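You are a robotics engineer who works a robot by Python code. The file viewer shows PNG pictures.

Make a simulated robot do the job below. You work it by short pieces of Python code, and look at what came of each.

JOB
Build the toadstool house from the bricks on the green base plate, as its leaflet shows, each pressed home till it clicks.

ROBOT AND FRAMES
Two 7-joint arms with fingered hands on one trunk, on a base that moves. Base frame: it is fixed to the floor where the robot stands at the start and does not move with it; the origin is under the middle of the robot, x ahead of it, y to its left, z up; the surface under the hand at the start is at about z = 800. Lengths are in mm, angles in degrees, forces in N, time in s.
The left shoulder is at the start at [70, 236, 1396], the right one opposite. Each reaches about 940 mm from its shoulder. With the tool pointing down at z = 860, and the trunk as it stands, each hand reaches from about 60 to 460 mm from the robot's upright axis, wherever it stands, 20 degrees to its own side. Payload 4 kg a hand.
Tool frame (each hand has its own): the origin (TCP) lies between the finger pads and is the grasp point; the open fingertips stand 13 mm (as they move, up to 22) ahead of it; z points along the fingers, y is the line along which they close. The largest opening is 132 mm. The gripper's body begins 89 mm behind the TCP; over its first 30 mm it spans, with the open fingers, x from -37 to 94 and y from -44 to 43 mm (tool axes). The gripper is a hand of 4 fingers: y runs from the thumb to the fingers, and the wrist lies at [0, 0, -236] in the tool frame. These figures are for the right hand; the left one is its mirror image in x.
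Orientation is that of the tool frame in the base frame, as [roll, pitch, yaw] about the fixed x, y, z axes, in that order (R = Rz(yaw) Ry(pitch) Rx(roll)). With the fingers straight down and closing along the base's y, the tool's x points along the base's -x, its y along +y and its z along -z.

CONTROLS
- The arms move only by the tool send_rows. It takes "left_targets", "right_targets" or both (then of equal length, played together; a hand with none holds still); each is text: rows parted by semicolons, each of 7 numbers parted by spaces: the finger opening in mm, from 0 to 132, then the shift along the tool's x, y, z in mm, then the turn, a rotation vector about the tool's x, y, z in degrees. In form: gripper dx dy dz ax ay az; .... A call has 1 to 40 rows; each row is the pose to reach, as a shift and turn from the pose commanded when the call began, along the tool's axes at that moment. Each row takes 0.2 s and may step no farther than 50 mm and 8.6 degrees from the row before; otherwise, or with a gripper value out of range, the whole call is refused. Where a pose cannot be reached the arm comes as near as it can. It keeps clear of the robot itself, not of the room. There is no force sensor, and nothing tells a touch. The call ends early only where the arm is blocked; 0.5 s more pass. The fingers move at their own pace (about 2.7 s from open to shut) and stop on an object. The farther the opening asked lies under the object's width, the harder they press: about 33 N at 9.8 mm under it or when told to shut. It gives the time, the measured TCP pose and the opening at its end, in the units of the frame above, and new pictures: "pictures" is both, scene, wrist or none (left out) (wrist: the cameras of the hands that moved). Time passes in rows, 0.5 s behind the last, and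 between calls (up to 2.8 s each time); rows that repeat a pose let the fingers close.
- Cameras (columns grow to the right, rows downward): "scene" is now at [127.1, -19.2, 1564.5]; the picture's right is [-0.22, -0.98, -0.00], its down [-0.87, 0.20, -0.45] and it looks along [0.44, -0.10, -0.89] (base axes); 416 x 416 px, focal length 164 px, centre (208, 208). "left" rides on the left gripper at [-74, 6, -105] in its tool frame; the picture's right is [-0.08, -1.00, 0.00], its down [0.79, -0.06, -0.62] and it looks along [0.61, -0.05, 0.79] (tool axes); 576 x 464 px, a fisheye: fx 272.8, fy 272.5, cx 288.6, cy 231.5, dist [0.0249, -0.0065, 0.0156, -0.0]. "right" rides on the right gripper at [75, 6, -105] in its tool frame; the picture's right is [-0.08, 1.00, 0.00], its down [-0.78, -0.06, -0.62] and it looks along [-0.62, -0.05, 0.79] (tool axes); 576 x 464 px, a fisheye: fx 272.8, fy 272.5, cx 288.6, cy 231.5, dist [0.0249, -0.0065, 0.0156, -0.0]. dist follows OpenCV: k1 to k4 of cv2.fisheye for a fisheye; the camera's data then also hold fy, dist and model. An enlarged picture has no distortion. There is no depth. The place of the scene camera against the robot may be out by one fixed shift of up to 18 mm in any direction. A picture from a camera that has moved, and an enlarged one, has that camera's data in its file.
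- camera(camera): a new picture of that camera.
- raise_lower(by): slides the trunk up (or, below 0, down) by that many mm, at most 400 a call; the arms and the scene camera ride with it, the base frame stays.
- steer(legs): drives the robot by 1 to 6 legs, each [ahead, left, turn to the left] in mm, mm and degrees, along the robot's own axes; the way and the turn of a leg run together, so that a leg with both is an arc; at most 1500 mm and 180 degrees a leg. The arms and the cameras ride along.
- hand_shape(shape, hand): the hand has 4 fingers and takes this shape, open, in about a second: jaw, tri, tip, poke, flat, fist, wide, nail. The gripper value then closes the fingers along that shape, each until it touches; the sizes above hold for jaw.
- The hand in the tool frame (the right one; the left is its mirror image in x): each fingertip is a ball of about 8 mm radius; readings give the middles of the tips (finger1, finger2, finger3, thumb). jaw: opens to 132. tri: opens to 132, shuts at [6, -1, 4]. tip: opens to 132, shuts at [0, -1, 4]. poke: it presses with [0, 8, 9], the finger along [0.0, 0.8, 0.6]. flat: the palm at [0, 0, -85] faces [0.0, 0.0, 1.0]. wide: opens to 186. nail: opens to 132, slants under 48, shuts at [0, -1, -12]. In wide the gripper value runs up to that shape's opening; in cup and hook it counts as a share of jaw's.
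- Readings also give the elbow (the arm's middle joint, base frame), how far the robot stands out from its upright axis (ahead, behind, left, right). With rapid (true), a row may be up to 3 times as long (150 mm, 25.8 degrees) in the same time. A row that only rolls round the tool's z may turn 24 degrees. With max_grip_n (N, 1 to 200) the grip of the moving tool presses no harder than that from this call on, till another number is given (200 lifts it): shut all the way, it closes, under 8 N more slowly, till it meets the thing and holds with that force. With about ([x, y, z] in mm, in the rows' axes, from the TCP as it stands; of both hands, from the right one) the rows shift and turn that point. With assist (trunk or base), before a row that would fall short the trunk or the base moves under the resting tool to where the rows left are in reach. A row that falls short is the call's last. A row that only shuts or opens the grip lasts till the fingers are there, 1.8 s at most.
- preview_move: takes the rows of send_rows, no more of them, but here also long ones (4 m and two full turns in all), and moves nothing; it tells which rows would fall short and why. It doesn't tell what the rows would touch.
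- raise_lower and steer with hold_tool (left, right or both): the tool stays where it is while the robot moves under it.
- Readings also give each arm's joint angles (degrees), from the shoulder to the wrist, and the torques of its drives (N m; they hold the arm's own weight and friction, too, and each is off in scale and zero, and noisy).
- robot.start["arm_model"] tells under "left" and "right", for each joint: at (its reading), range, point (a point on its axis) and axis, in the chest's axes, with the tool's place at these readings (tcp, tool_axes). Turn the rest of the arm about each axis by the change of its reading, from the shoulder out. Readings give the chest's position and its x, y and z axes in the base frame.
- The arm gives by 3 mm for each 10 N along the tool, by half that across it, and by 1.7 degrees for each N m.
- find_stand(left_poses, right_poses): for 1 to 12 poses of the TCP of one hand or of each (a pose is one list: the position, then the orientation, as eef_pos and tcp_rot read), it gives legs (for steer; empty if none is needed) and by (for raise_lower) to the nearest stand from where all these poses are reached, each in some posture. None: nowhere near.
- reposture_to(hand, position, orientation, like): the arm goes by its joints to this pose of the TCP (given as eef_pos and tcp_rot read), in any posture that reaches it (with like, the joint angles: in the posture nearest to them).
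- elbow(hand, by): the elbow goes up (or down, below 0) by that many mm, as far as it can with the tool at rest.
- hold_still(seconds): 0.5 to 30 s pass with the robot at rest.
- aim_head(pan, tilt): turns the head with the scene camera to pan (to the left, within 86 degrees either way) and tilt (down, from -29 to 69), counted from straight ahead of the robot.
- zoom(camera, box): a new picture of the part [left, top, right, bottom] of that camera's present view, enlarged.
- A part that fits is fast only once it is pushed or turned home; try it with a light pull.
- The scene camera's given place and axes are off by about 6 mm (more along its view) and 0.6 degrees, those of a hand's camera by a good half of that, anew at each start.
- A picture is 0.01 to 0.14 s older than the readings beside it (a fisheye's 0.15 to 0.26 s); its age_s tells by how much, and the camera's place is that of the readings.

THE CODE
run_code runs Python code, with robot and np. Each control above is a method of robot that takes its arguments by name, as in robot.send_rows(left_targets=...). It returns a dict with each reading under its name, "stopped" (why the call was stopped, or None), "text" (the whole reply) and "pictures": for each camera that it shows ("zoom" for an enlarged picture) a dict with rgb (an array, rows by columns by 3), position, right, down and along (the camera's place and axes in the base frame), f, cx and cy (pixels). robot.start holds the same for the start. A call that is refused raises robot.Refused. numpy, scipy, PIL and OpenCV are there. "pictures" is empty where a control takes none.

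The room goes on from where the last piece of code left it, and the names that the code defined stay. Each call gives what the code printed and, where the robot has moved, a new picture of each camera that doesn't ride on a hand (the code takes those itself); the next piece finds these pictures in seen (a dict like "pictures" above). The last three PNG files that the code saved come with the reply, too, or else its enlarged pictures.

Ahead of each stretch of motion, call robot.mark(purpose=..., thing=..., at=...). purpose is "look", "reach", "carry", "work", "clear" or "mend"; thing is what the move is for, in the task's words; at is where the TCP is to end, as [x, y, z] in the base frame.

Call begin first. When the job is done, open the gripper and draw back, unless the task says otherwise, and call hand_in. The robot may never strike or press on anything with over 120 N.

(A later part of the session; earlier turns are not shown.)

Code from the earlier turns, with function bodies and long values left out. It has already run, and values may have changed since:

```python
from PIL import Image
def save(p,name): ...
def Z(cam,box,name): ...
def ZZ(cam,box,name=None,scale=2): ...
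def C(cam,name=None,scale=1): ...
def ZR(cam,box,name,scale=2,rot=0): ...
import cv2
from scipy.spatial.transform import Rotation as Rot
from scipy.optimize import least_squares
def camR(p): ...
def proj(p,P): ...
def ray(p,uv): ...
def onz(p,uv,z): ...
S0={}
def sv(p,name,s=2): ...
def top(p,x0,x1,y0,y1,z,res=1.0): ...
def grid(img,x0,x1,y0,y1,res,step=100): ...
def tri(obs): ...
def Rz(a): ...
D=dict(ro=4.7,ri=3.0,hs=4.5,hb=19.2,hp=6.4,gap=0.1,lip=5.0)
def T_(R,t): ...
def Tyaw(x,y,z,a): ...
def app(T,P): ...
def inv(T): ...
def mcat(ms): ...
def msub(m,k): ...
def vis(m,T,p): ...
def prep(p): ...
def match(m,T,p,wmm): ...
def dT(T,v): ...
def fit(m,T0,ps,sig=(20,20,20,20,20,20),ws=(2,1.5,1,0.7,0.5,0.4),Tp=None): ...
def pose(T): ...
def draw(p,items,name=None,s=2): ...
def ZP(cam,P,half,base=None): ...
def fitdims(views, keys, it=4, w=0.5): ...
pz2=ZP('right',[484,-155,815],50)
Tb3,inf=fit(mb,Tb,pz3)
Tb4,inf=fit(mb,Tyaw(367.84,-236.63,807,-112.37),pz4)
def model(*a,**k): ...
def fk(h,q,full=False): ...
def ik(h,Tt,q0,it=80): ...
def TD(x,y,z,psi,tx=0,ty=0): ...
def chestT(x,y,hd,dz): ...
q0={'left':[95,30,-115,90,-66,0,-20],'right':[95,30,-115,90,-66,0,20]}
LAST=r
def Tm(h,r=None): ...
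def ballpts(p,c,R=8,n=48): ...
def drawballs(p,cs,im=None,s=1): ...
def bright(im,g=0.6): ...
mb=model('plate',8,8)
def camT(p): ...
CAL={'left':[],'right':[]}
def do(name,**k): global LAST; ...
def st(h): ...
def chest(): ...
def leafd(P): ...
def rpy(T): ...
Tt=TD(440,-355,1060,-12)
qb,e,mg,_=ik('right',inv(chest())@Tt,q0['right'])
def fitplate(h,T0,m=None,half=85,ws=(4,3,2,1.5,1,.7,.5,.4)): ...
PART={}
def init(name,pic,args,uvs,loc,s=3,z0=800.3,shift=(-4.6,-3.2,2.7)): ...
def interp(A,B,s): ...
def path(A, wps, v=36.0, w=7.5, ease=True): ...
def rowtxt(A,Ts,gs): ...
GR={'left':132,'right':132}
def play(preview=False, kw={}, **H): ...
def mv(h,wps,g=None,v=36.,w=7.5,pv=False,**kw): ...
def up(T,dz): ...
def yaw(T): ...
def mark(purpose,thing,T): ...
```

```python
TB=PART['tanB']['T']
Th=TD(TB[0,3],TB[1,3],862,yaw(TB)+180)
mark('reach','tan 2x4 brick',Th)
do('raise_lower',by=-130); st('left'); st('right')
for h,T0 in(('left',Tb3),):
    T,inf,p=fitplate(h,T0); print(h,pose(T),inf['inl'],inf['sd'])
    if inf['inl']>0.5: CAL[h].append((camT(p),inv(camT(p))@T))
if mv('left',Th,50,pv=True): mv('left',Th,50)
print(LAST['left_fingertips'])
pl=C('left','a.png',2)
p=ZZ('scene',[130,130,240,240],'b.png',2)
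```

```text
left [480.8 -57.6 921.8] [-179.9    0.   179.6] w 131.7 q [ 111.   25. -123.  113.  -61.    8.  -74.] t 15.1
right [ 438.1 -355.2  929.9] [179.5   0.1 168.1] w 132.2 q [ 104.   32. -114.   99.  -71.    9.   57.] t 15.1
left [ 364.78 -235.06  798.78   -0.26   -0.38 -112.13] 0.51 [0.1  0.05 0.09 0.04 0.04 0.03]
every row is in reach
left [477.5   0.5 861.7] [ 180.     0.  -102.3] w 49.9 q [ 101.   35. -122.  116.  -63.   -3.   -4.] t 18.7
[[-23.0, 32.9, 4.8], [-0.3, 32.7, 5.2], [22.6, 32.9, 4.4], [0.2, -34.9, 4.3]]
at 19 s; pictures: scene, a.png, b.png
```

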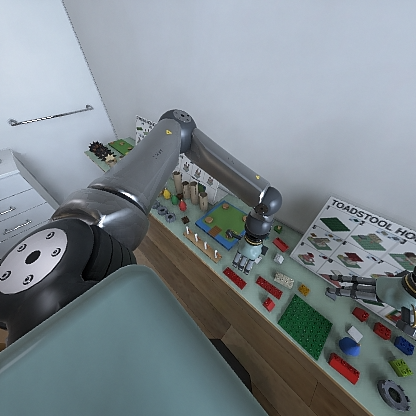

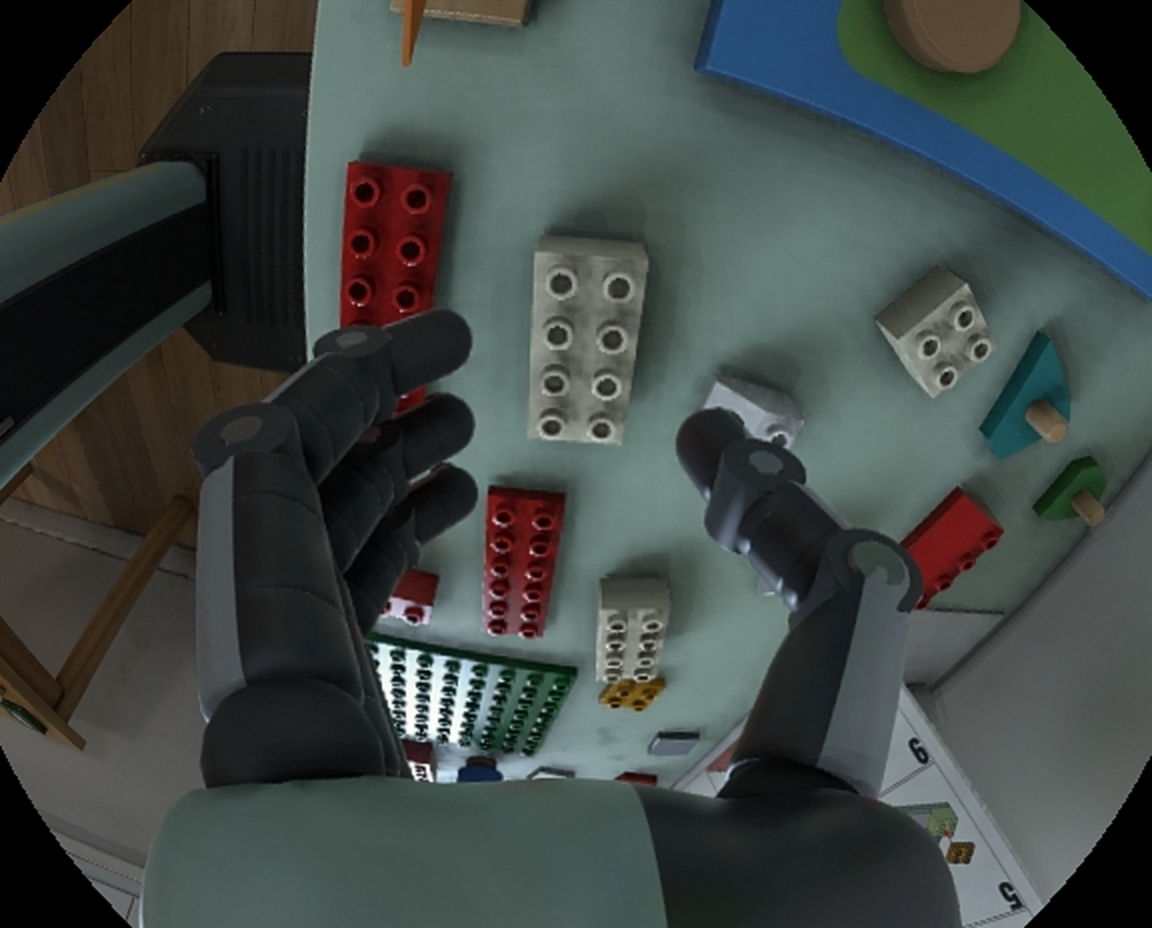

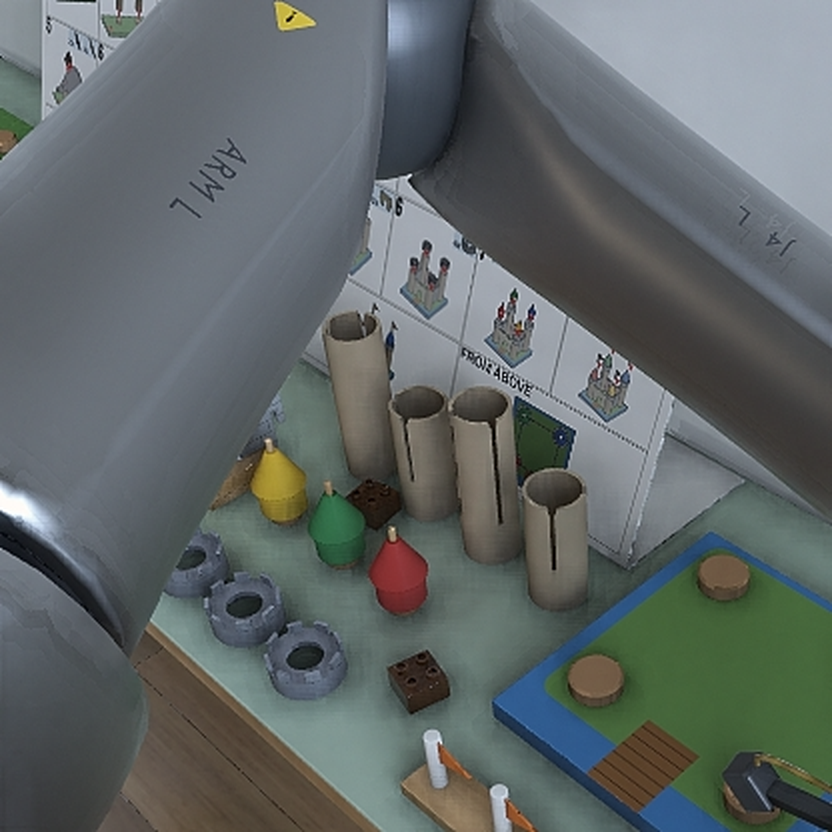

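```python
DEL={'left':np.eye(4),'right':np.eye(4)}
def coarse(m,T0,p,rng=6,step=1.0,dyaw=(0,)):
    # grid search over image shifts by edge strength; returns shifted pose
    g=prep(p); best=(-1,T0)
    if 'gx' not in p: p['gx']=cv2.Sobel(g,cv2.CV_32F,1,0,ksize=3);p['gy']=cv2.Sobel(g,cv2.CV_32F,0,1,ksize=3)
    for da in dyaw:
        T1=dT(T0,np.array([0,0,0,0,0,da])); k=vis(m,T1,p); mm=msub(m,k)
        if k.sum()<5: continue
        Pw=app(T1,mm['P']);uv=proj(p,Pw);t=proj(p,app(T1,mm['P']+0.1*mm['T']))-uv;t/=np.linalg.norm(t,axis=1,keepdims=True)+1e-12;n=np.stack([t[:,1],-t[:,0]],1)
        o=proj(p,app(T1,mm['P']+0.1*mm['N2']))-uv; n*=np.where((o*n).sum(1)<0,-1,1)[:,None]
        dep=np.median((Pw-p['position'])@p['along']);sc=p['f']/dep
        a=np.arange(-rng,rng+.01,step*0.5); S=np.stack(np.meshgrid(a,a),-1).reshape(-1,2)
        q=(uv[None]+S[:,None]*sc-0.5).astype(np.float32)
        d=cv2.remap(p['gx'],q[...,0],q[...,1],cv2.INTER_LINEAR)*n[None,:,0:1]+cv2.remap(p['gy'],q[...,0],q[...,1],cv2.INTER_LINEAR)*n[None,:,1:2]
        mag=np.linalg.norm(d,axis=2); mag=np.where((mm['ty']==1)[None]&(d.sum(2)<0),0,mag)
        s=np.sqrt(np.minimum(mag,6)).mean(1); j=s.argmax()
        if s[j]>best[0]: best=(s[j],T_(np.eye(3),S[j,0]*p['right']+S[j,1]*p['down'])@T1)
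    return best[1]
def corr(p,h):
    T=camT(p)@DEL[h]; q=dict(p); q['raw']=camT(p); q.update(position=T[:3,3],right=T[:3,0],down=T[:3,1],along=T[:3,2]); return q
def shot(h,P,half):
    b=corr(C(h),h); return corr(ZP(h,P,half,b),h)
def see(h,m,T0,half=None,rng=6,sig=(20,20,20,20,20,20),dyaw=(0,),p=None):
    c=app(T0,(m['P'].max(0)+m['P'].min(0))/2); half=half or 0.62*np.linalg.norm(m['P'].max(0)-m['P'].min(0))+rng
    p=p or shot(h,c,half); T1=coarse(m,T0,p,rng,dyaw=dyaw) if rng else T0
    T,inf=fit(m,T1,p,sig=sig,ws=(1.2,1,.7,.5,.4,.4),Tp=T0); return T,inf,p
OBS={'left':[('plate',a,b) for a,b in CAL['left']],'right':[('plate',a,b) for a,b in CAL['right']]}
def rec(h,name,T,p): OBS[h].append((name,p.get('raw',camT(p)),inv(camT(p))@T))
for nm in ['tanB','tanA','tan1','W1','W2','P1','P2']:
    T,inf,p=see('left',PART[nm]['m'],up(PART[nm]['T'],-4),p=S0['Lmid']); print('old',nm,pose(T),inf['inl'],inf['sd'])
    if inf['inl']>0.7: rec('left',nm,T,p)
ims=[]
for nm in ['tanB','tan1','P1','P2']:
    T,inf,p=see('left',PART[nm]['m'],up(PART[nm]['T'],-4)); print('new',nm,pose(T),inf['inl'],inf['sd']); ims.append(draw(p,[(PART[nm]['m'],T)],s=1))
    if inf['inl']>0.6: rec('left',nm,T,p)
Image.fromarray(np.vstack([np.hstack(ims[:2]),np.hstack(ims[2:])])).save('a.png')
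p=ZZ('scene',[80,115,150,185],'b.png',2)
```

```text
old tanB [ 479.      3.01  799.41   -0.2    -0.27 -102.32] 0.85 [0.23 0.16 0.54 0.24 0.5  0.14]
old tanA [ 481.8  -154.68  799.65   -0.26   -0.41  -97.91] 0.85 [0.22 0.12 0.48 0.23 0.27 0.1 ]
old tan1 [604.78  -3.16 798.81   0.13  -0.14 -50.52] 0.86 [0.18 0.18 0.71 0.35 0.5  0.2 ]
old W1 [ 530.42  -38.28  800.69   -0.56   -0.09 -113.49] 0.74 [0.18 0.19 1.16 0.38 0.6  0.3 ]
old W2 [ 566.73 -127.22  801.77   -1.13    0.08  -15.39] 0.7 [0.2  0.25 1.05 0.28 0.44 0.26]
old P1 [ 434.92 -108.08  800.07    0.73   -0.12 -105.99] 0.67 [0.19 0.2  0.59 0.35 0.38 0.12]
old P2 [ 416.53   22.67  799.17    0.31   -0.41 -110.8 ] 0.82 [0.1  0.25 0.53 0.31 0.45 0.19]
new tanB [ 479.91    0.12  797.94    0.07   -0.28 -102.44] 0.94 [0.15 0.12 0.21 0.32 0.2  0.09]
new tan1 [606.03  -6.76 797.68  -0.    -0.49 -50.8 ] 0.8 [0.37 0.12 0.34 0.25 0.32 0.2 ]
new P1 [ 435.21 -111.41  797.76    0.22   -0.31 -106.09] 0.85 [0.43 0.04 0.34 0.23 0.13 0.06]
new P2 [ 417.38   19.77  797.62    0.23   -0.55 -110.86] 0.49 [0.13 0.12 0.26 0.37 0.29 0.11]
at 19 s; pictures: a.png, b.png
```

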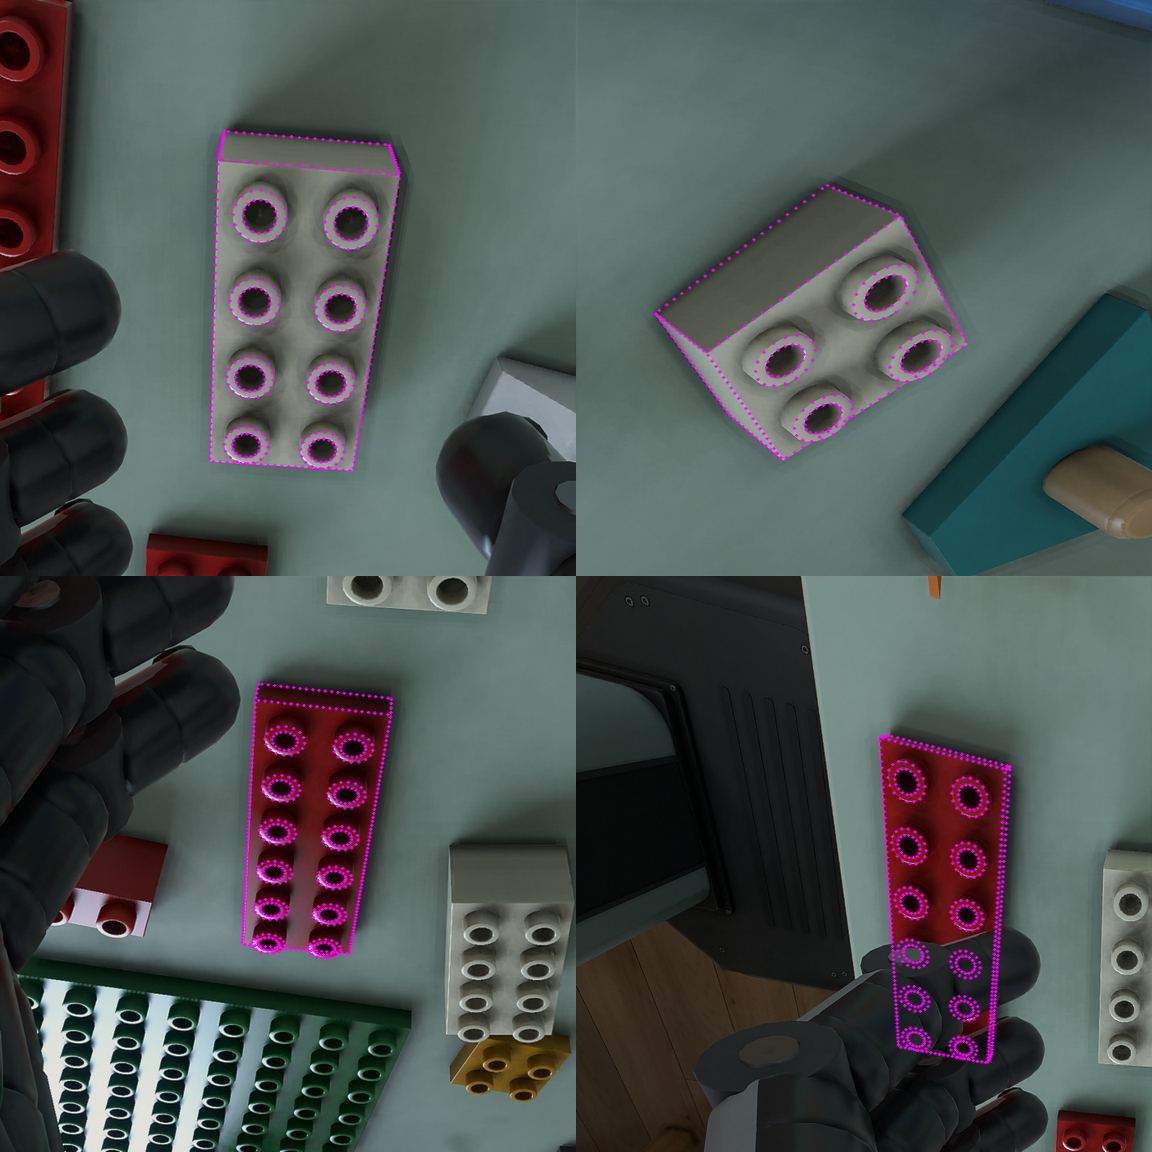

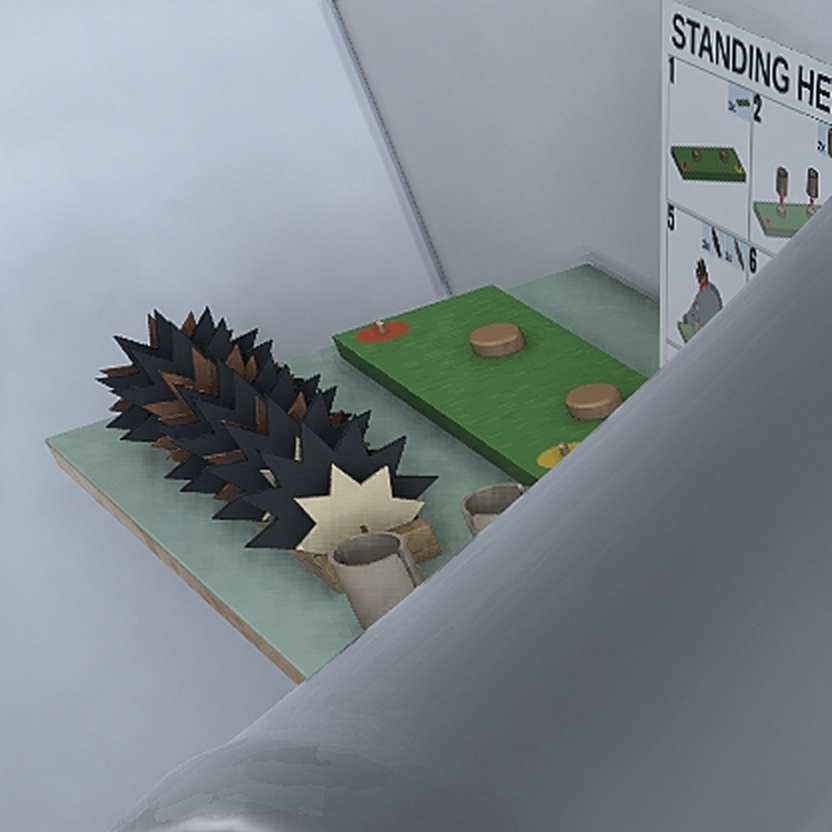

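```python
def tipobs(h,ks=(0,1,2,3),name=None):
    tips=np.array(LAST[h+'_fingertips']); Tt=Tm(h); out=[]; p=shot(h,app(Tt,[0,0,5]),55); g=prep(p); im=bright(p['rgb'])
    for k in ks:
        c=app(Tt,tips[k]); R=9.6 if k==3 else 8.0
        uv=ballpts(p,c,R,40); c2=proj(p,c); n=uv-c2; n/=np.linalg.norm(n,axis=1,keepdims=True)
        dirn=proj(p,app(Tt,tips[k]+np.array([0,1 if k==3 else -1,0.8])))-c2; dirn/=np.linalg.norm(dirn)
        for u,nn in zip(uv,n):
            if nn@dirn<0.2: continue
            s=np.arange(-22,22,0.5); q=(u+s[:,None]*nn-0.5).astype(np.float32)
            pr_=cv2.remap(g,q[None,:,0],q[None,:,1],cv2.INTER_LINEAR)[0].sum(1); d=pr_[2:]-pr_[:-2]; j=d.argmax()
            if d[j]>1.5:
                e=u+s[j+1]*nn; out.append((p['raw'],c,R,camR(p).T@ray(p,e),k)); cv2.circle(im,(int(e[0]),int(e[1])),2,(0,255,255),-1)
            cv2.circle(im,(int(u[0]),int(u[1])),1,(255,255,0),-1)
    if name: Image.fromarray(im).save(name)
    return out
TIP={'left':tipobs('left',name='a.png'),'right':[]}
def calib(h,ztab=None):
    ob=OBS[h]; names=sorted({o[0] for o in ob})
    x0=np.r_[np.zeros(6),803,0,0]
    for nm in names:
        o=[o for o in ob if o[0]==nm][0]; T=o[1]@o[2]; x0=np.r_[x0,T[0,3],T[1,3],yaw(T)]
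    def f(x):
        Dl=dT(np.eye(4),x[:6]); r=[x[:3]/4,x[3:6]/0.5,x[7:9]/0.5]
        if ztab is not None: r.append([(x[6]-ztab)/0.2])
        for nm,Tc,Tp in ob:
            k=9+3*names.index(nm); d=inv(Tyaw(x[k],x[k+1],x[6],x[k+2]))@Tc@Dl@Tp
            r.append(d[:3,3]/0.7); r.append(np.degrees(Rot.from_matrix(d[:3,:3]).as_rotvec())/(0.15 if nm.startswith('plate') else np.array([.5,.5,.25])))
        rr=[]
        for Tc,c,R,d,k in TIP[h]:
            T=Tc@Dl; rr.append((np.linalg.norm(np.cross(c-T[:3,3],T[:3,:3]@d))-R-x[8 if k==3 else 7])/0.8)
        r.append(rr); return np.concatenate(r)
    s=least_squares(f,x0,loss='soft_l1'); sd=np.sqrt(np.diag(np.linalg.inv(s.jac.T@s.jac)))
    print(h,'delta',s.x[:6].round(2),'ztab',s.x[6].round(2),'dr',s.x[7:9].round(2),'sd',sd[:7].round(2))
    DEL[h]=dT(np.eye(4),s.x[:6]); return {nm:Tyaw(s.x[9+3*i],s.x[10+3*i],s.x[6],s.x[11+3*i]) for i,nm in enumerate(names)}
o=calib('left')
for k,v in o.items(): print(k,pose(v))
TIP['left']=tipobs('left',name='a.png'); o=calib('left')
```

```text
left delta [ 0.06 -0.36 -2.86  0.14  0.05 -0.17] ztab 800.58 dr [ 0.08 -0.36] sd [0.6  0.29 0.93 0.08 0.19 0.22 0.89]
P1 [ 435.94 -109.11  800.58    0.      0.   -105.93]
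P2 [ 419.2    22.87  800.58    0.      0.   -110.64]
W1 [ 533.26  -37.77  800.58    0.      0.   -113.34]
plate [ 368.94 -235.85  800.58    0.      0.   -111.91]
tan1 [607.    -3.21 800.58   0.     0.   -50.5 ]
tanA [ 484.97 -154.3   800.58    0.      0.    -97.76]
tanB [ 481.03    2.96  800.58    0.      0.   -102.22]
left delta [ 0.02 -0.37 -2.89  0.14  0.05 -0.17] ztab 800.6 dr [ 0.06 -0.39] sd [0.6  0.28 0.96 0.08 0.19 0.21 0.91]
at 19 s; pictures: a.png
```

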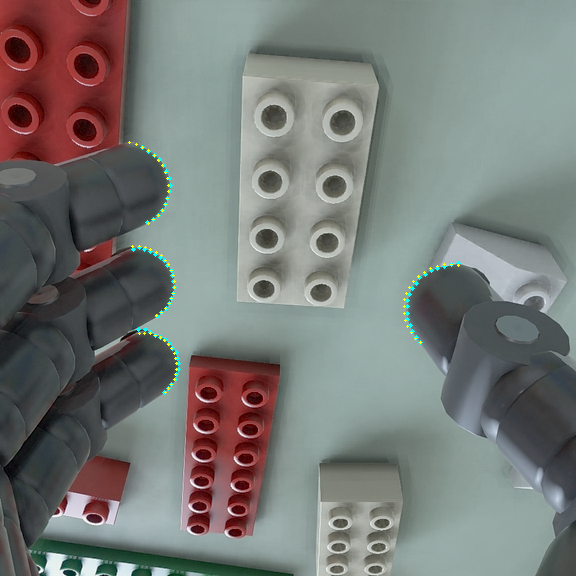

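```python
ZT=800.4
for k in PART:
    T=PART[k]['T']; PART[k]['T']=Tyaw(T[0,3]+2.3,T[1,3]+0.8,ZT,yaw(T)) if k not in o else Tyaw(o[k][0,3],o[k][1,3],ZT,yaw(o[k]))
TP=Tyaw(368.94,-235.85,ZT,-111.91)
T,inf,p=see('left',PART['tanB']['m'],PART['tanB']['T']); print(pose(T),inf['inl'])
Tg=TD(T[0,3],T[1,3],T[2,3]+14.7+4.7,yaw(T)+180)
G=PART['grey']['T']; Tr=TD(G[0,3],G[1,3],835,yaw(G)+90)
mark('reach','tan 2x4 brick',Tg)
PL=path(Tm('left'),[up(Tg,15),Tg],v=16); PR=path(Tm('right'),[up(Tr,25),Tr],v=20)
n=max(len(PL),len(PR)); PL=PL+[Tg]*(n-len(PL))
H=dict(left=(PL+[Tg],[46]*n+[18]),right=(PR,42))
if play(preview=True,**H): play(**H)
print(LAST['left_fingertips'],LAST['right_fingertips'])
pr=C('right','a.png',2)
TL,inf,p=see('left',PART['tanB']['m'],T); print(pose(TL),inf['inl'],pose(inv(Tm('left'))@TL)); draw(p,[(PART['tanB']['m'],TL)],'b.png',1)
```

```text
[ 480.32    2.57  799.87    0.02   -0.16 -102.26] 0.94
every row is in reach
left [480.5   3.  818.7] [ 180.     0.  -102.3] w 29.5 q [  96.   34. -124.  112.  -60.   -7.   -7.] t 21.8
right [ 508.2 -324.2  837.2] [-179.7    0.   163.7] w 41.3 q [  92.   17. -117.   76.  -65.    8.   56.] t 21.8
[[-22.7, 22.4, 4.6], [-0.1, 21.8, 5.8], [22.7, 21.6, 5.0], [-0.1, -21.7, 1.9]] [[23.0, 103.1, -13.3], [-0.5, 28.9, -10.8], [-22.8, 103.3, -12.9], [-0.2, -30.9, -11.8]]
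[ 479.99    2.63  800.81    2.75   -0.32 -102.28] 0.93 [   0.47    0.41   17.89 -177.25    0.32   -0.02]
at 22 s; pictures: scene, a.png, b.png
```

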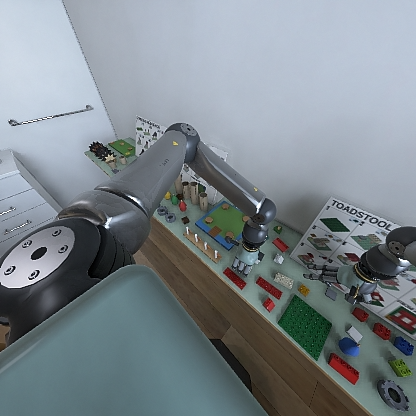

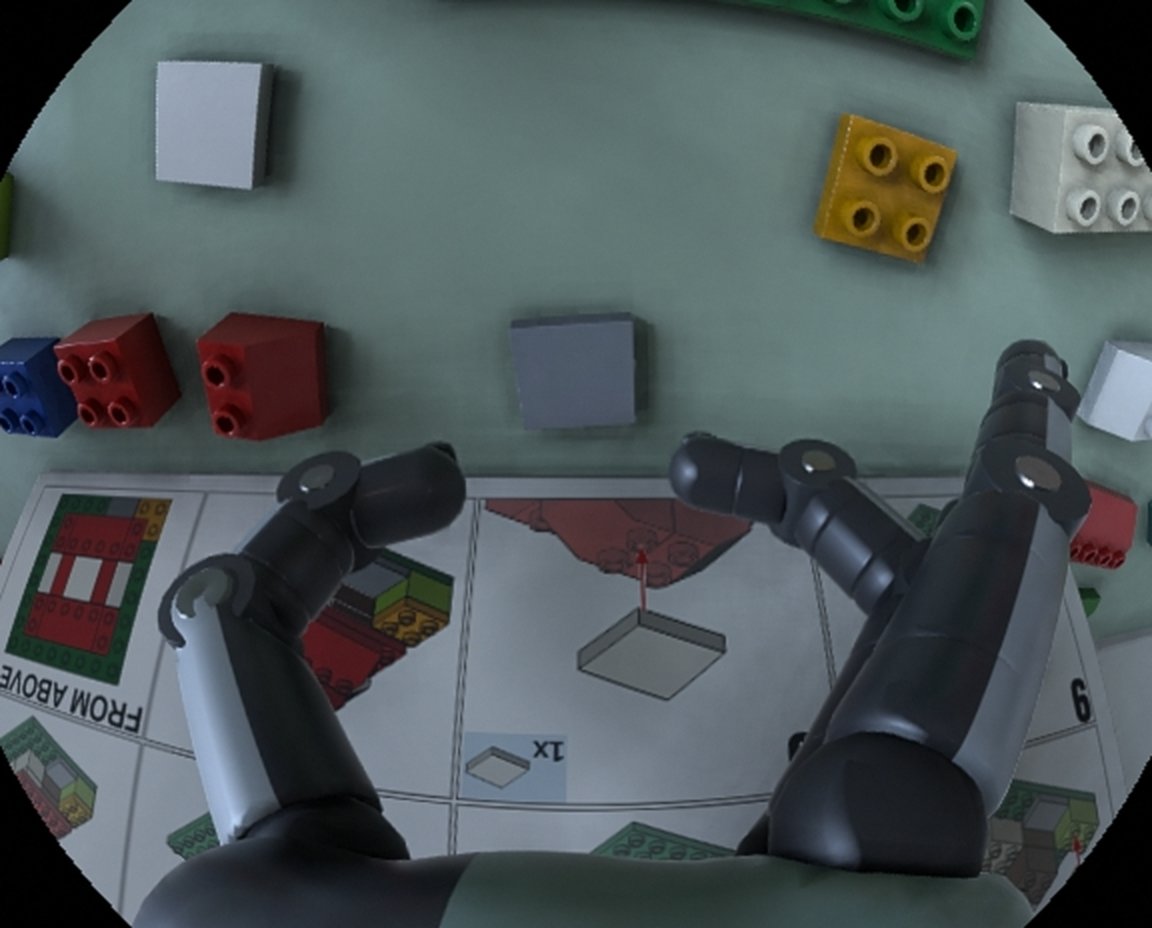

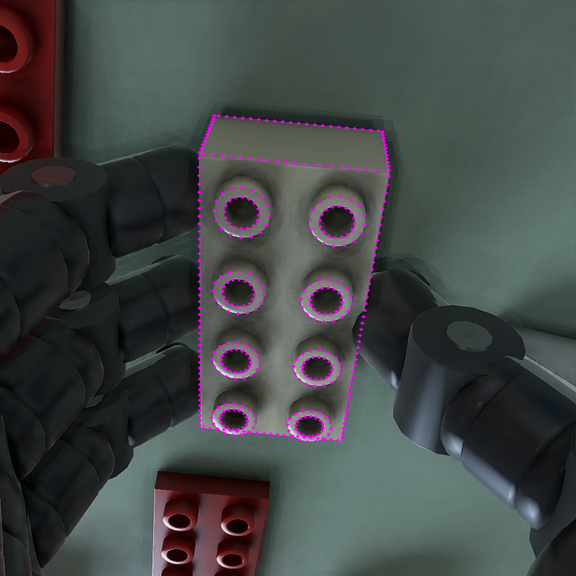

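```python
for nm in ['tanA','orange','S2','red','lime','white','grey']:
    T0=up(PART[nm]['T'],7)
    try: T,inf,p=see('right',PART[nm]['m'],T0,p=S0['Rb'] if nm not in('tanA','orange') else pz2,sig=(20,20,2 if nm in('white','grey') else 20,1,1,20)); print('old',nm,pose(T),inf['inl'],inf['sd'])
    except Exception as ex: print(nm,ex); continue
    if inf['inl']>0.65 and nm not in('white','grey'): rec('right',nm,T,p)
for nm in ['orange','S2','red','white','grey']:
    T,inf,p=see('right',PART[nm]['m'],up(PART[nm]['T'],7),rng=8,sig=(20,20,20,1,1,20)); print('new',nm,pose(T),inf['inl'],inf['sd'])
    if inf['inl']>0.6 and nm not in('white','grey'): rec('right',nm,T,p)
DEL['right']=T_(np.eye(3),camR(p).T@np.array([1,-2,-7.]))
TIP['right']=tipobs('right',ks=(1,3),name='a.png'); o=calib('right',ztab=800.5)
TIP['right']=tipobs('right',ks=(1,3),name='a.png'); o=calib('right',ztab=800.5)
for k,v in o.items(): print(k,pose(v),pose(PART[k]['T'])[[0,1,5]] if k in PART else '')
def onx(h,p,uv,x,Tt):
    p=corr(p,h); o_=app(inv(Tt),p['position']); d=Tt[:3,:3].T@ray(p,np.array(uv)/2); return (o_+d*(x-o_[0])/d[0]).round(0)
print('nail thumb',onx('right',pr,(317,476),10,Tm('right')),onx('right',pr,(205,592),12,Tm('right')),'finger',onx('right',pr,(816,461),9,Tm('right')),'spare',onx('right',pr,(1043,381),32,Tm('right')),onx('right',pr,(1038,472),33,Tm('right')))
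Tl0=T_(Rot.from_euler('xyz',[180,0,-102.3],degrees=True).as_matrix(),[477.5,0.5,861.7])
print('jaw50 thumb',onx('left',pl,(768,463),-10,Tl0),onx('left',pl,(878,560),-12,Tl0),'finger',onx('left',pl,(350,339),-32,Tl0),onx('left',pl,(240,430),-33,Tl0))
p=shot('right',app(Tm('right'),[0,0,-10]),50); Image.fromarray(bright(p['rgb'],0.5)).resize((1152,1152),Image.LANCZOS).save('b.png')
```

```text
old tanA [ 484.26 -155.63  806.87    0.21    0.22  -98.31] 0.93 [0.55 0.13 0.52 0.16 0.15 0.08]
old orange [ 480.21 -231.37  806.33    0.08    0.03 -117.52] 0.94 [8.05 0.43 9.94 0.91 0.86 1.47]
old S2 [ 469.98 -405.44  806.87   -1.42    0.01  147.64] 0.56 [0.24 0.35 1.01 0.33 0.35 0.25]
old red [ 442.08 -459.61  806.67   -0.07   -0.12 -112.16] 0.69 [0.2  0.22 0.89 0.33 0.47 0.25]
old lime [ 361.06 -483.05  807.8    -0.57    0.2  -147.29] 0.91 [0.28 0.28 0.84 0.69 0.67 0.21]
old white [ 400.9  -382.31  806.53    0.02   -0.08 -126.15] 0.81 [0.23 0.11 0.81 0.89 0.96 0.28]
old grey [ 504.67 -324.33  807.56   -0.12    0.08 -106.42] 0.78 [0.56 0.33 1.04 0.59 0.52 0.31]
new orange [ 479.1  -231.75  808.59    0.14    0.46 -116.62] 0.97 [0.21 0.07 0.3  0.41 0.36 0.2 ]
new S2 [ 468.53 -406.44  808.13   -0.21    0.4   148.27] 0.7 [0.28 0.29 0.35 0.4  0.34 0.35]
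new red [ 440.91 -460.14  808.      0.18   -0.04 -112.02] 0.88 [0.36 0.15 0.25 0.2  0.24 0.18]
new white [ 399.52 -382.58  808.38    0.08    0.45 -126.12] 0.84 [0.32 0.1  0.42 0.54 0.37 0.29]
new grey [ 505.05 -324.64  809.36    0.11    0.12 -106.6 ] 0.59 [0.1  0.38 0.5  0.95 0.84 0.4 ]
right delta [ 1.91 -2.58  6.9   0.09 -0.02 -0.01] ztab 800.49 dr [0.22 0.36] sd [0.65 0.44 0.6  0.09 0.15 0.2  0.2 ]
right delta [ 3.25 -1.62  7.6   0.07 -0.02 -0.06] ztab 800.5 dr [-0.36 -0.06] sd [0.58 0.33 0.58 0.09 0.15 0.2  0.2 ]
S2 [ 472.71 -404.71  800.5     0.      0.    148.3 ] [ 472.36 -405.24  147.76]
lime [ 364.27 -480.36  800.5     0.      0.   -147.26] [ 364.17 -483.45 -147.2 ]
orange [ 483.22 -229.31  800.5     0.      0.   -117.04] [ 481.23 -230.44 -116.47]
plate [ 370.37 -234.86  800.5     0.      0.   -112.32] 
red [ 445.19 -457.65  800.5     0.      0.   -112.06] [ 445.12 -459.27 -111.84]
tanA [ 487.28 -152.88  800.5     0.      0.    -98.28] [ 485.   -154.28  -97.75]
nail thumb [ 10. -51. -18.] [ 12. -60. -51.] finger [  9.  48. -22.] spare [ 32.  86. -32.] [ 33.  64. -57.]
jaw50 thumb [-10. -42. -15.] [-12. -55. -46.] finger [-32.  46. -13.] [-33.  52. -47.]
at 22 s; pictures: a.png, b.png
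```

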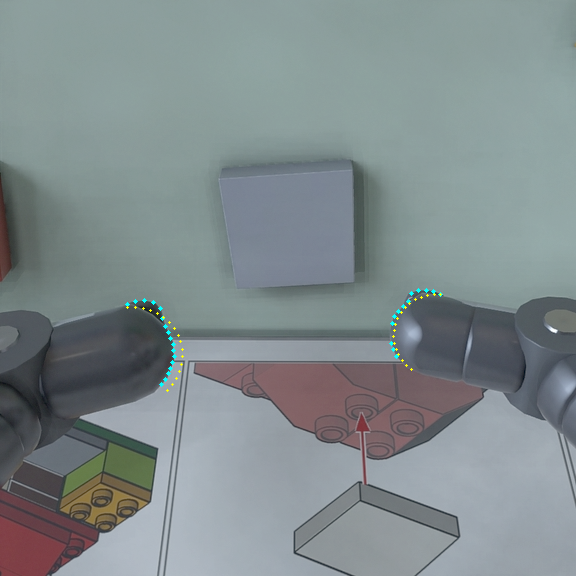

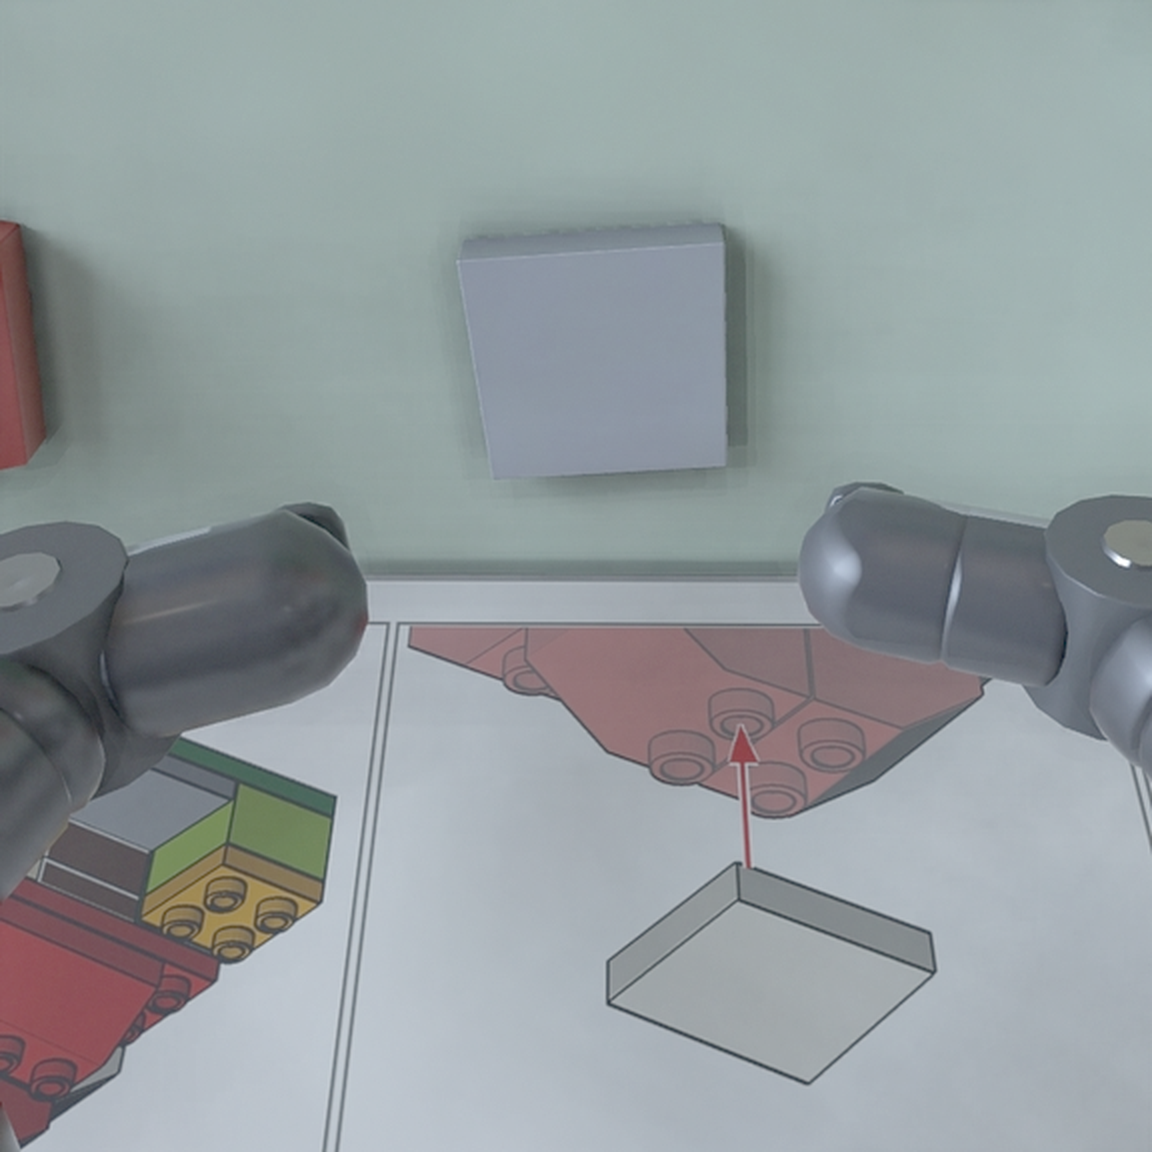

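```python
T,inf,p=see('right',PART['grey']['m'],PART['grey']['T'],sig=(20,20,1,.5,.5,20)); print(pose(T),inf['inl'])
To,inf,p=see('right',PART['orange']['m'],PART['orange']['T']); print(pose(To),inf['inl'])
Tg=TD(T[0,3],T[1,3],T[2,3]-3.0,yaw(T)+90-2)@T_(np.eye(3),[-0.5,0.5,0])
print('spare in orange frame',app(inv(To),app(Tg,[23,103,-13])),'leaf',leafd(app(Tg,[-23,103,-13])))
mark('reach','grey tile',Tg)
Ps=path(Tm('right'),[up(Tg,14),up(Tg,4)],v=12)+[up(Tg,1),Tg]
play(right=(Ps+[Tg],[42]*len(Ps)+[0]),kw=dict(max_grip_n=6))
print(LAST['right_fingertips'])
TL,inf,p=see('right',PART['grey']['m'],T); print(pose(TL),inf['inl'],pose(inv(Tm('right'))@TL)); draw(p,[(PART['grey']['m'],TL)],'b.png',2)
```

```text
[ 507.95 -322.57  801.58   -0.05   -0.04 -106.6 ] 0.87
[ 483.2  -229.96  801.43    0.11    0.5  -116.59] 0.97
spare in orange frame [-27.72326679  26.93829662   9.86081544] leaf 24.558662781149714
right [ 506.5 -321.6  798.5] [180.    0.1 161.2] w 33.3 q [  88.   16. -117.   73.  -62.    6.   56.] t 24.0
[[23.0, 103.1, -13.3], [0.3, 23.0, -10.6], [-22.8, 103.3, -12.9], [-0.7, -25.0, -11.2]]
[ 507.31 -323.47  800.42   -0.01    0.07 -106.43] 0.79 [ -1.38  -1.51  -1.91 179.89  -0.07 -92.37]
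at 24 s; pictures: scene, b.png
```

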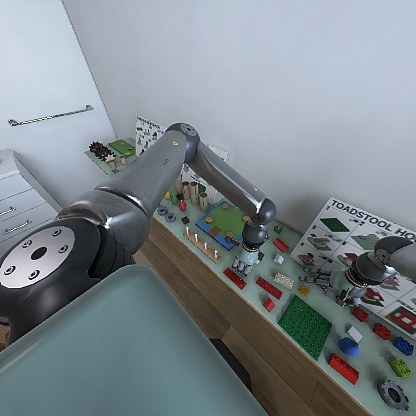

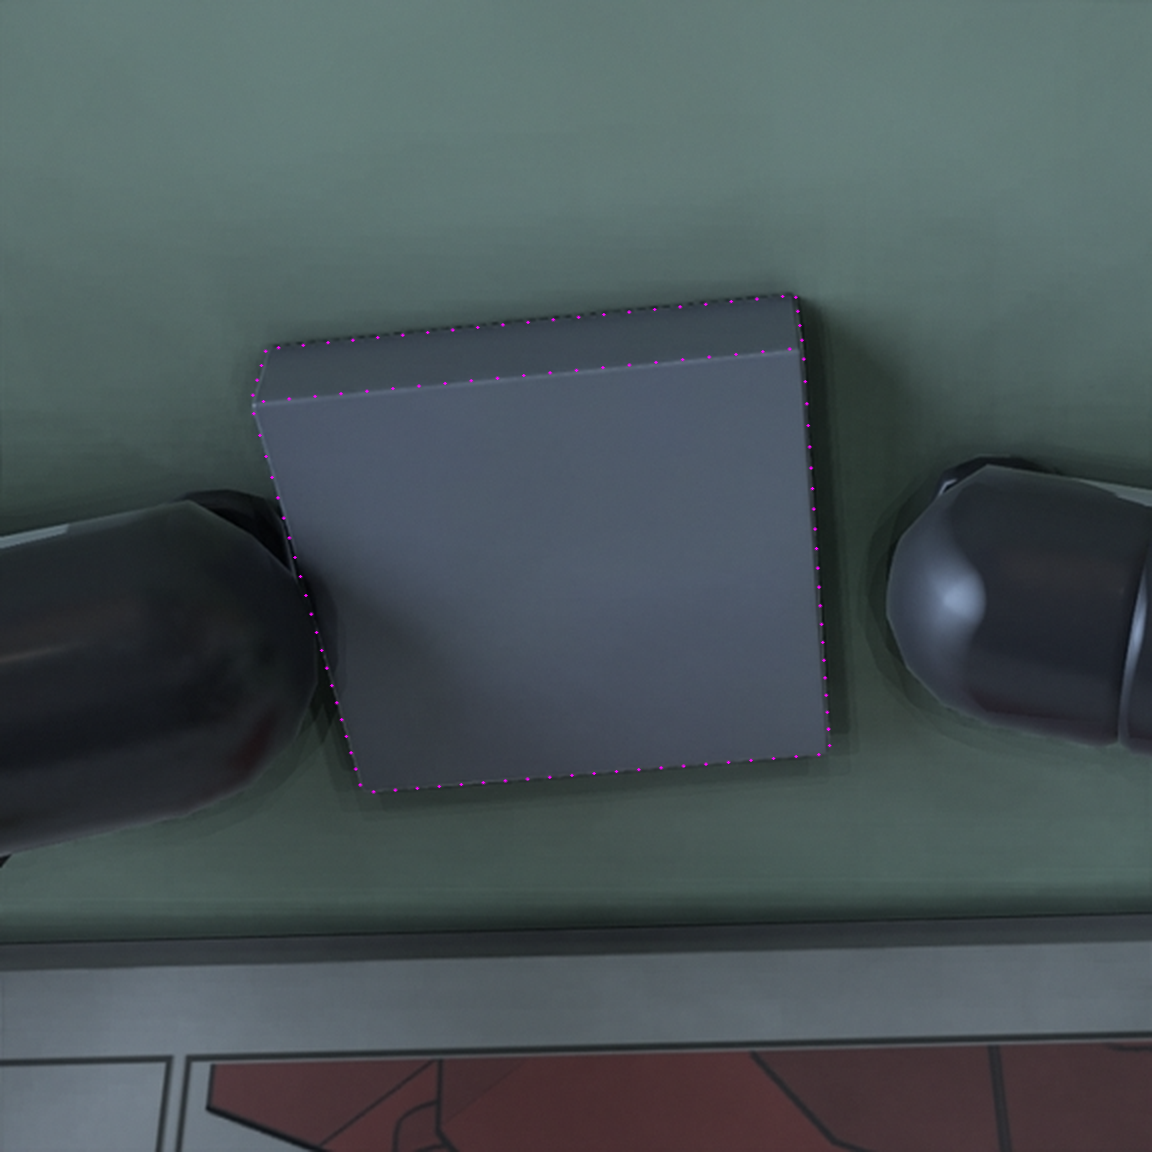

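```python
r=robot.camera(camera='right'); print([k for k in r.keys()])
TL,inf,p=see('right',PART['grey']['m'],T); print(pose(TL),inf['inl'],pose(inv(Tm('right'))@TL)); draw(p,[(PART['grey']['m'],TL)],'b.png',1)
```

```text
['stopped', 'text', 'taken', 'pictures']
[ 507.31 -323.47  800.42   -0.02    0.07 -106.43] 0.79 [ -1.37  -1.51  -1.92 179.88  -0.07 -92.37]
at 24 s; pictures: b.png
```

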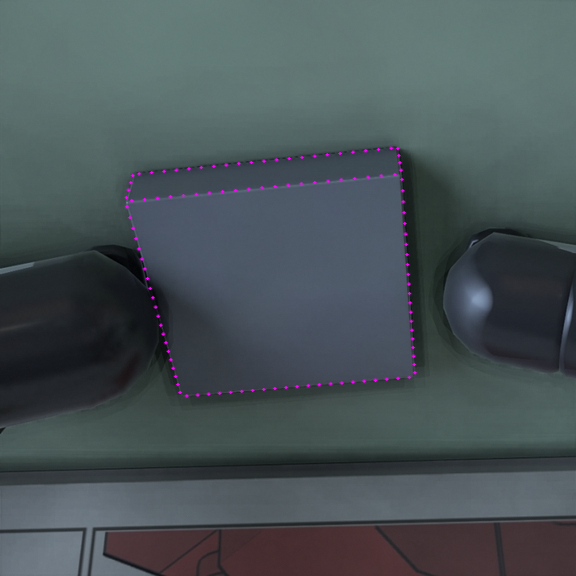

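```python
play(right=([Tm('right')]*2,0),kw=dict(max_grip_n=8))
print(LAST['right_fingertips'])
TL,inf,p=see('right',PART['grey']['m'],T); print(pose(TL),inf['inl'],pose(inv(Tm('right'))@TL)); draw(p,[(PART['grey']['m'],TL)],'b.png',1)
```

```text
right [ 508.4 -321.   798.6] [179.6   0.2 161.2] w 25.9 q [  88.   16. -117.   73.  -62.    6.   56.] t 24.9
[[22.9, 96.2, -7.8], [-0.5, 18.8, -10.8], [-22.9, 97.2, -8.0], [0.0, -24.5, -13.1]]
[ 509.02 -322.48  801.33    0.11    0.28 -106.87] 0.65 [ -1.07  -1.19  -2.73 179.9    0.11 -91.93]
at 25 s; pictures: scene, b.png
```

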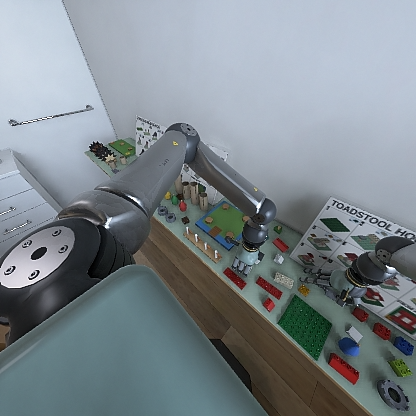

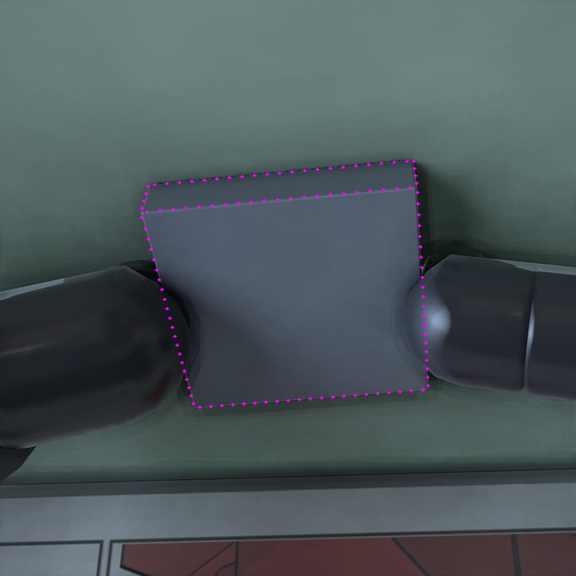

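```python
SLOT={'tanB':(3.5,4.5,0,0),'grey':(2.5,.5,0,0),'br1':(2.5,2.5,0,0),'tan1':(4.5,2.5,0,0),'lime':(.5,.5,0,0),'br2':(2.5,2.5,19.2,0),'tan2':(2.5,4.5,19.2,0),
 'orange':(.5,.5,19.2,0),'tanA':(4.5,3.5,19.2,90),'Pf':(3.5,1.5,38.4,0),'Pm':(3.5,3.5,38.4,0),'Pb':(3.5,5.5,38.4,0),
 'Wl':(1.5,3.5,44.8,-90),'red':(3.5,3.5,44.8,0),'Wr':(5.5,3.5,44.8,90),'Rf':(3.5,1.5,44.8,0),'Rb':(3.5,5.5,44.8,180),'Sl':(2.5,3.5,64,-90),'Sr':(4.5,3.5,64,90),'white':(3.5,3.5,83.2,0)}
ARGS={'tanB':('brick',4,2),'tanA':('brick',4,2),'grey':('tile',2,2),'white':('tile',2,2),'orange':('plate',2,2)}
for k in('br1','tan1','lime','br2','tan2','red'): ARGS[k]=('brick',2,2)
for k in('Pf','Pm','Pb'): ARGS[k]=('plate',6,2)
for k in('Wl','Wr','Sl','Sr'): ARGS[k]=('slope',2,2)
for k in('Rf','Rb'): ARGS[k]=('slope',4,2)
MOD={k:model(*a) for k,a in ARGS.items()}
def slot(k,rot=0):
    i,j,z,a=SLOT[k]; return Tyaw((i-3.5)*16,(j-3.5)*16,6.4+z,a+rot)
HELD={}
HELD['right']=inv(Tm('right'))@TL
Tpart=up(TP@slot('grey',90),12); Th=Tpart@inv(HELD['right']); print(pose(Th))
A=Tm('right'); mark('carry','grey tile',Th)
Ps=[up(A,4),up(A,12),up(A,22)]+path(up(A,22),[up(interp(A,Th,0.12),48),up(interp(A,Th,0.85),40),up(Th,10),Th],v=25)
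H=dict(right=(Ps,0))
if play(preview=True,**H): play(**H)
print(LAST['right_fingertips'])
pr=C('right','a.png',2)
```

```text
[ 328.86 -203.59  816.07  179.88    0.09 -113.84]
every row is in reach
right [ 327.7 -204.2  815.7] [ 179.7   -0.4 -113.8] w 23.0 q [  96.   15. -125.  117.  -58.   -9.   10.] t 28.7
[[22.6, 79.6, 4.2], [0.4, 18.9, -10.4], [-22.7, 78.7, 3.8], [0.2, -23.1, -12.5]]
at 29 s; pictures: scene, a.png
```

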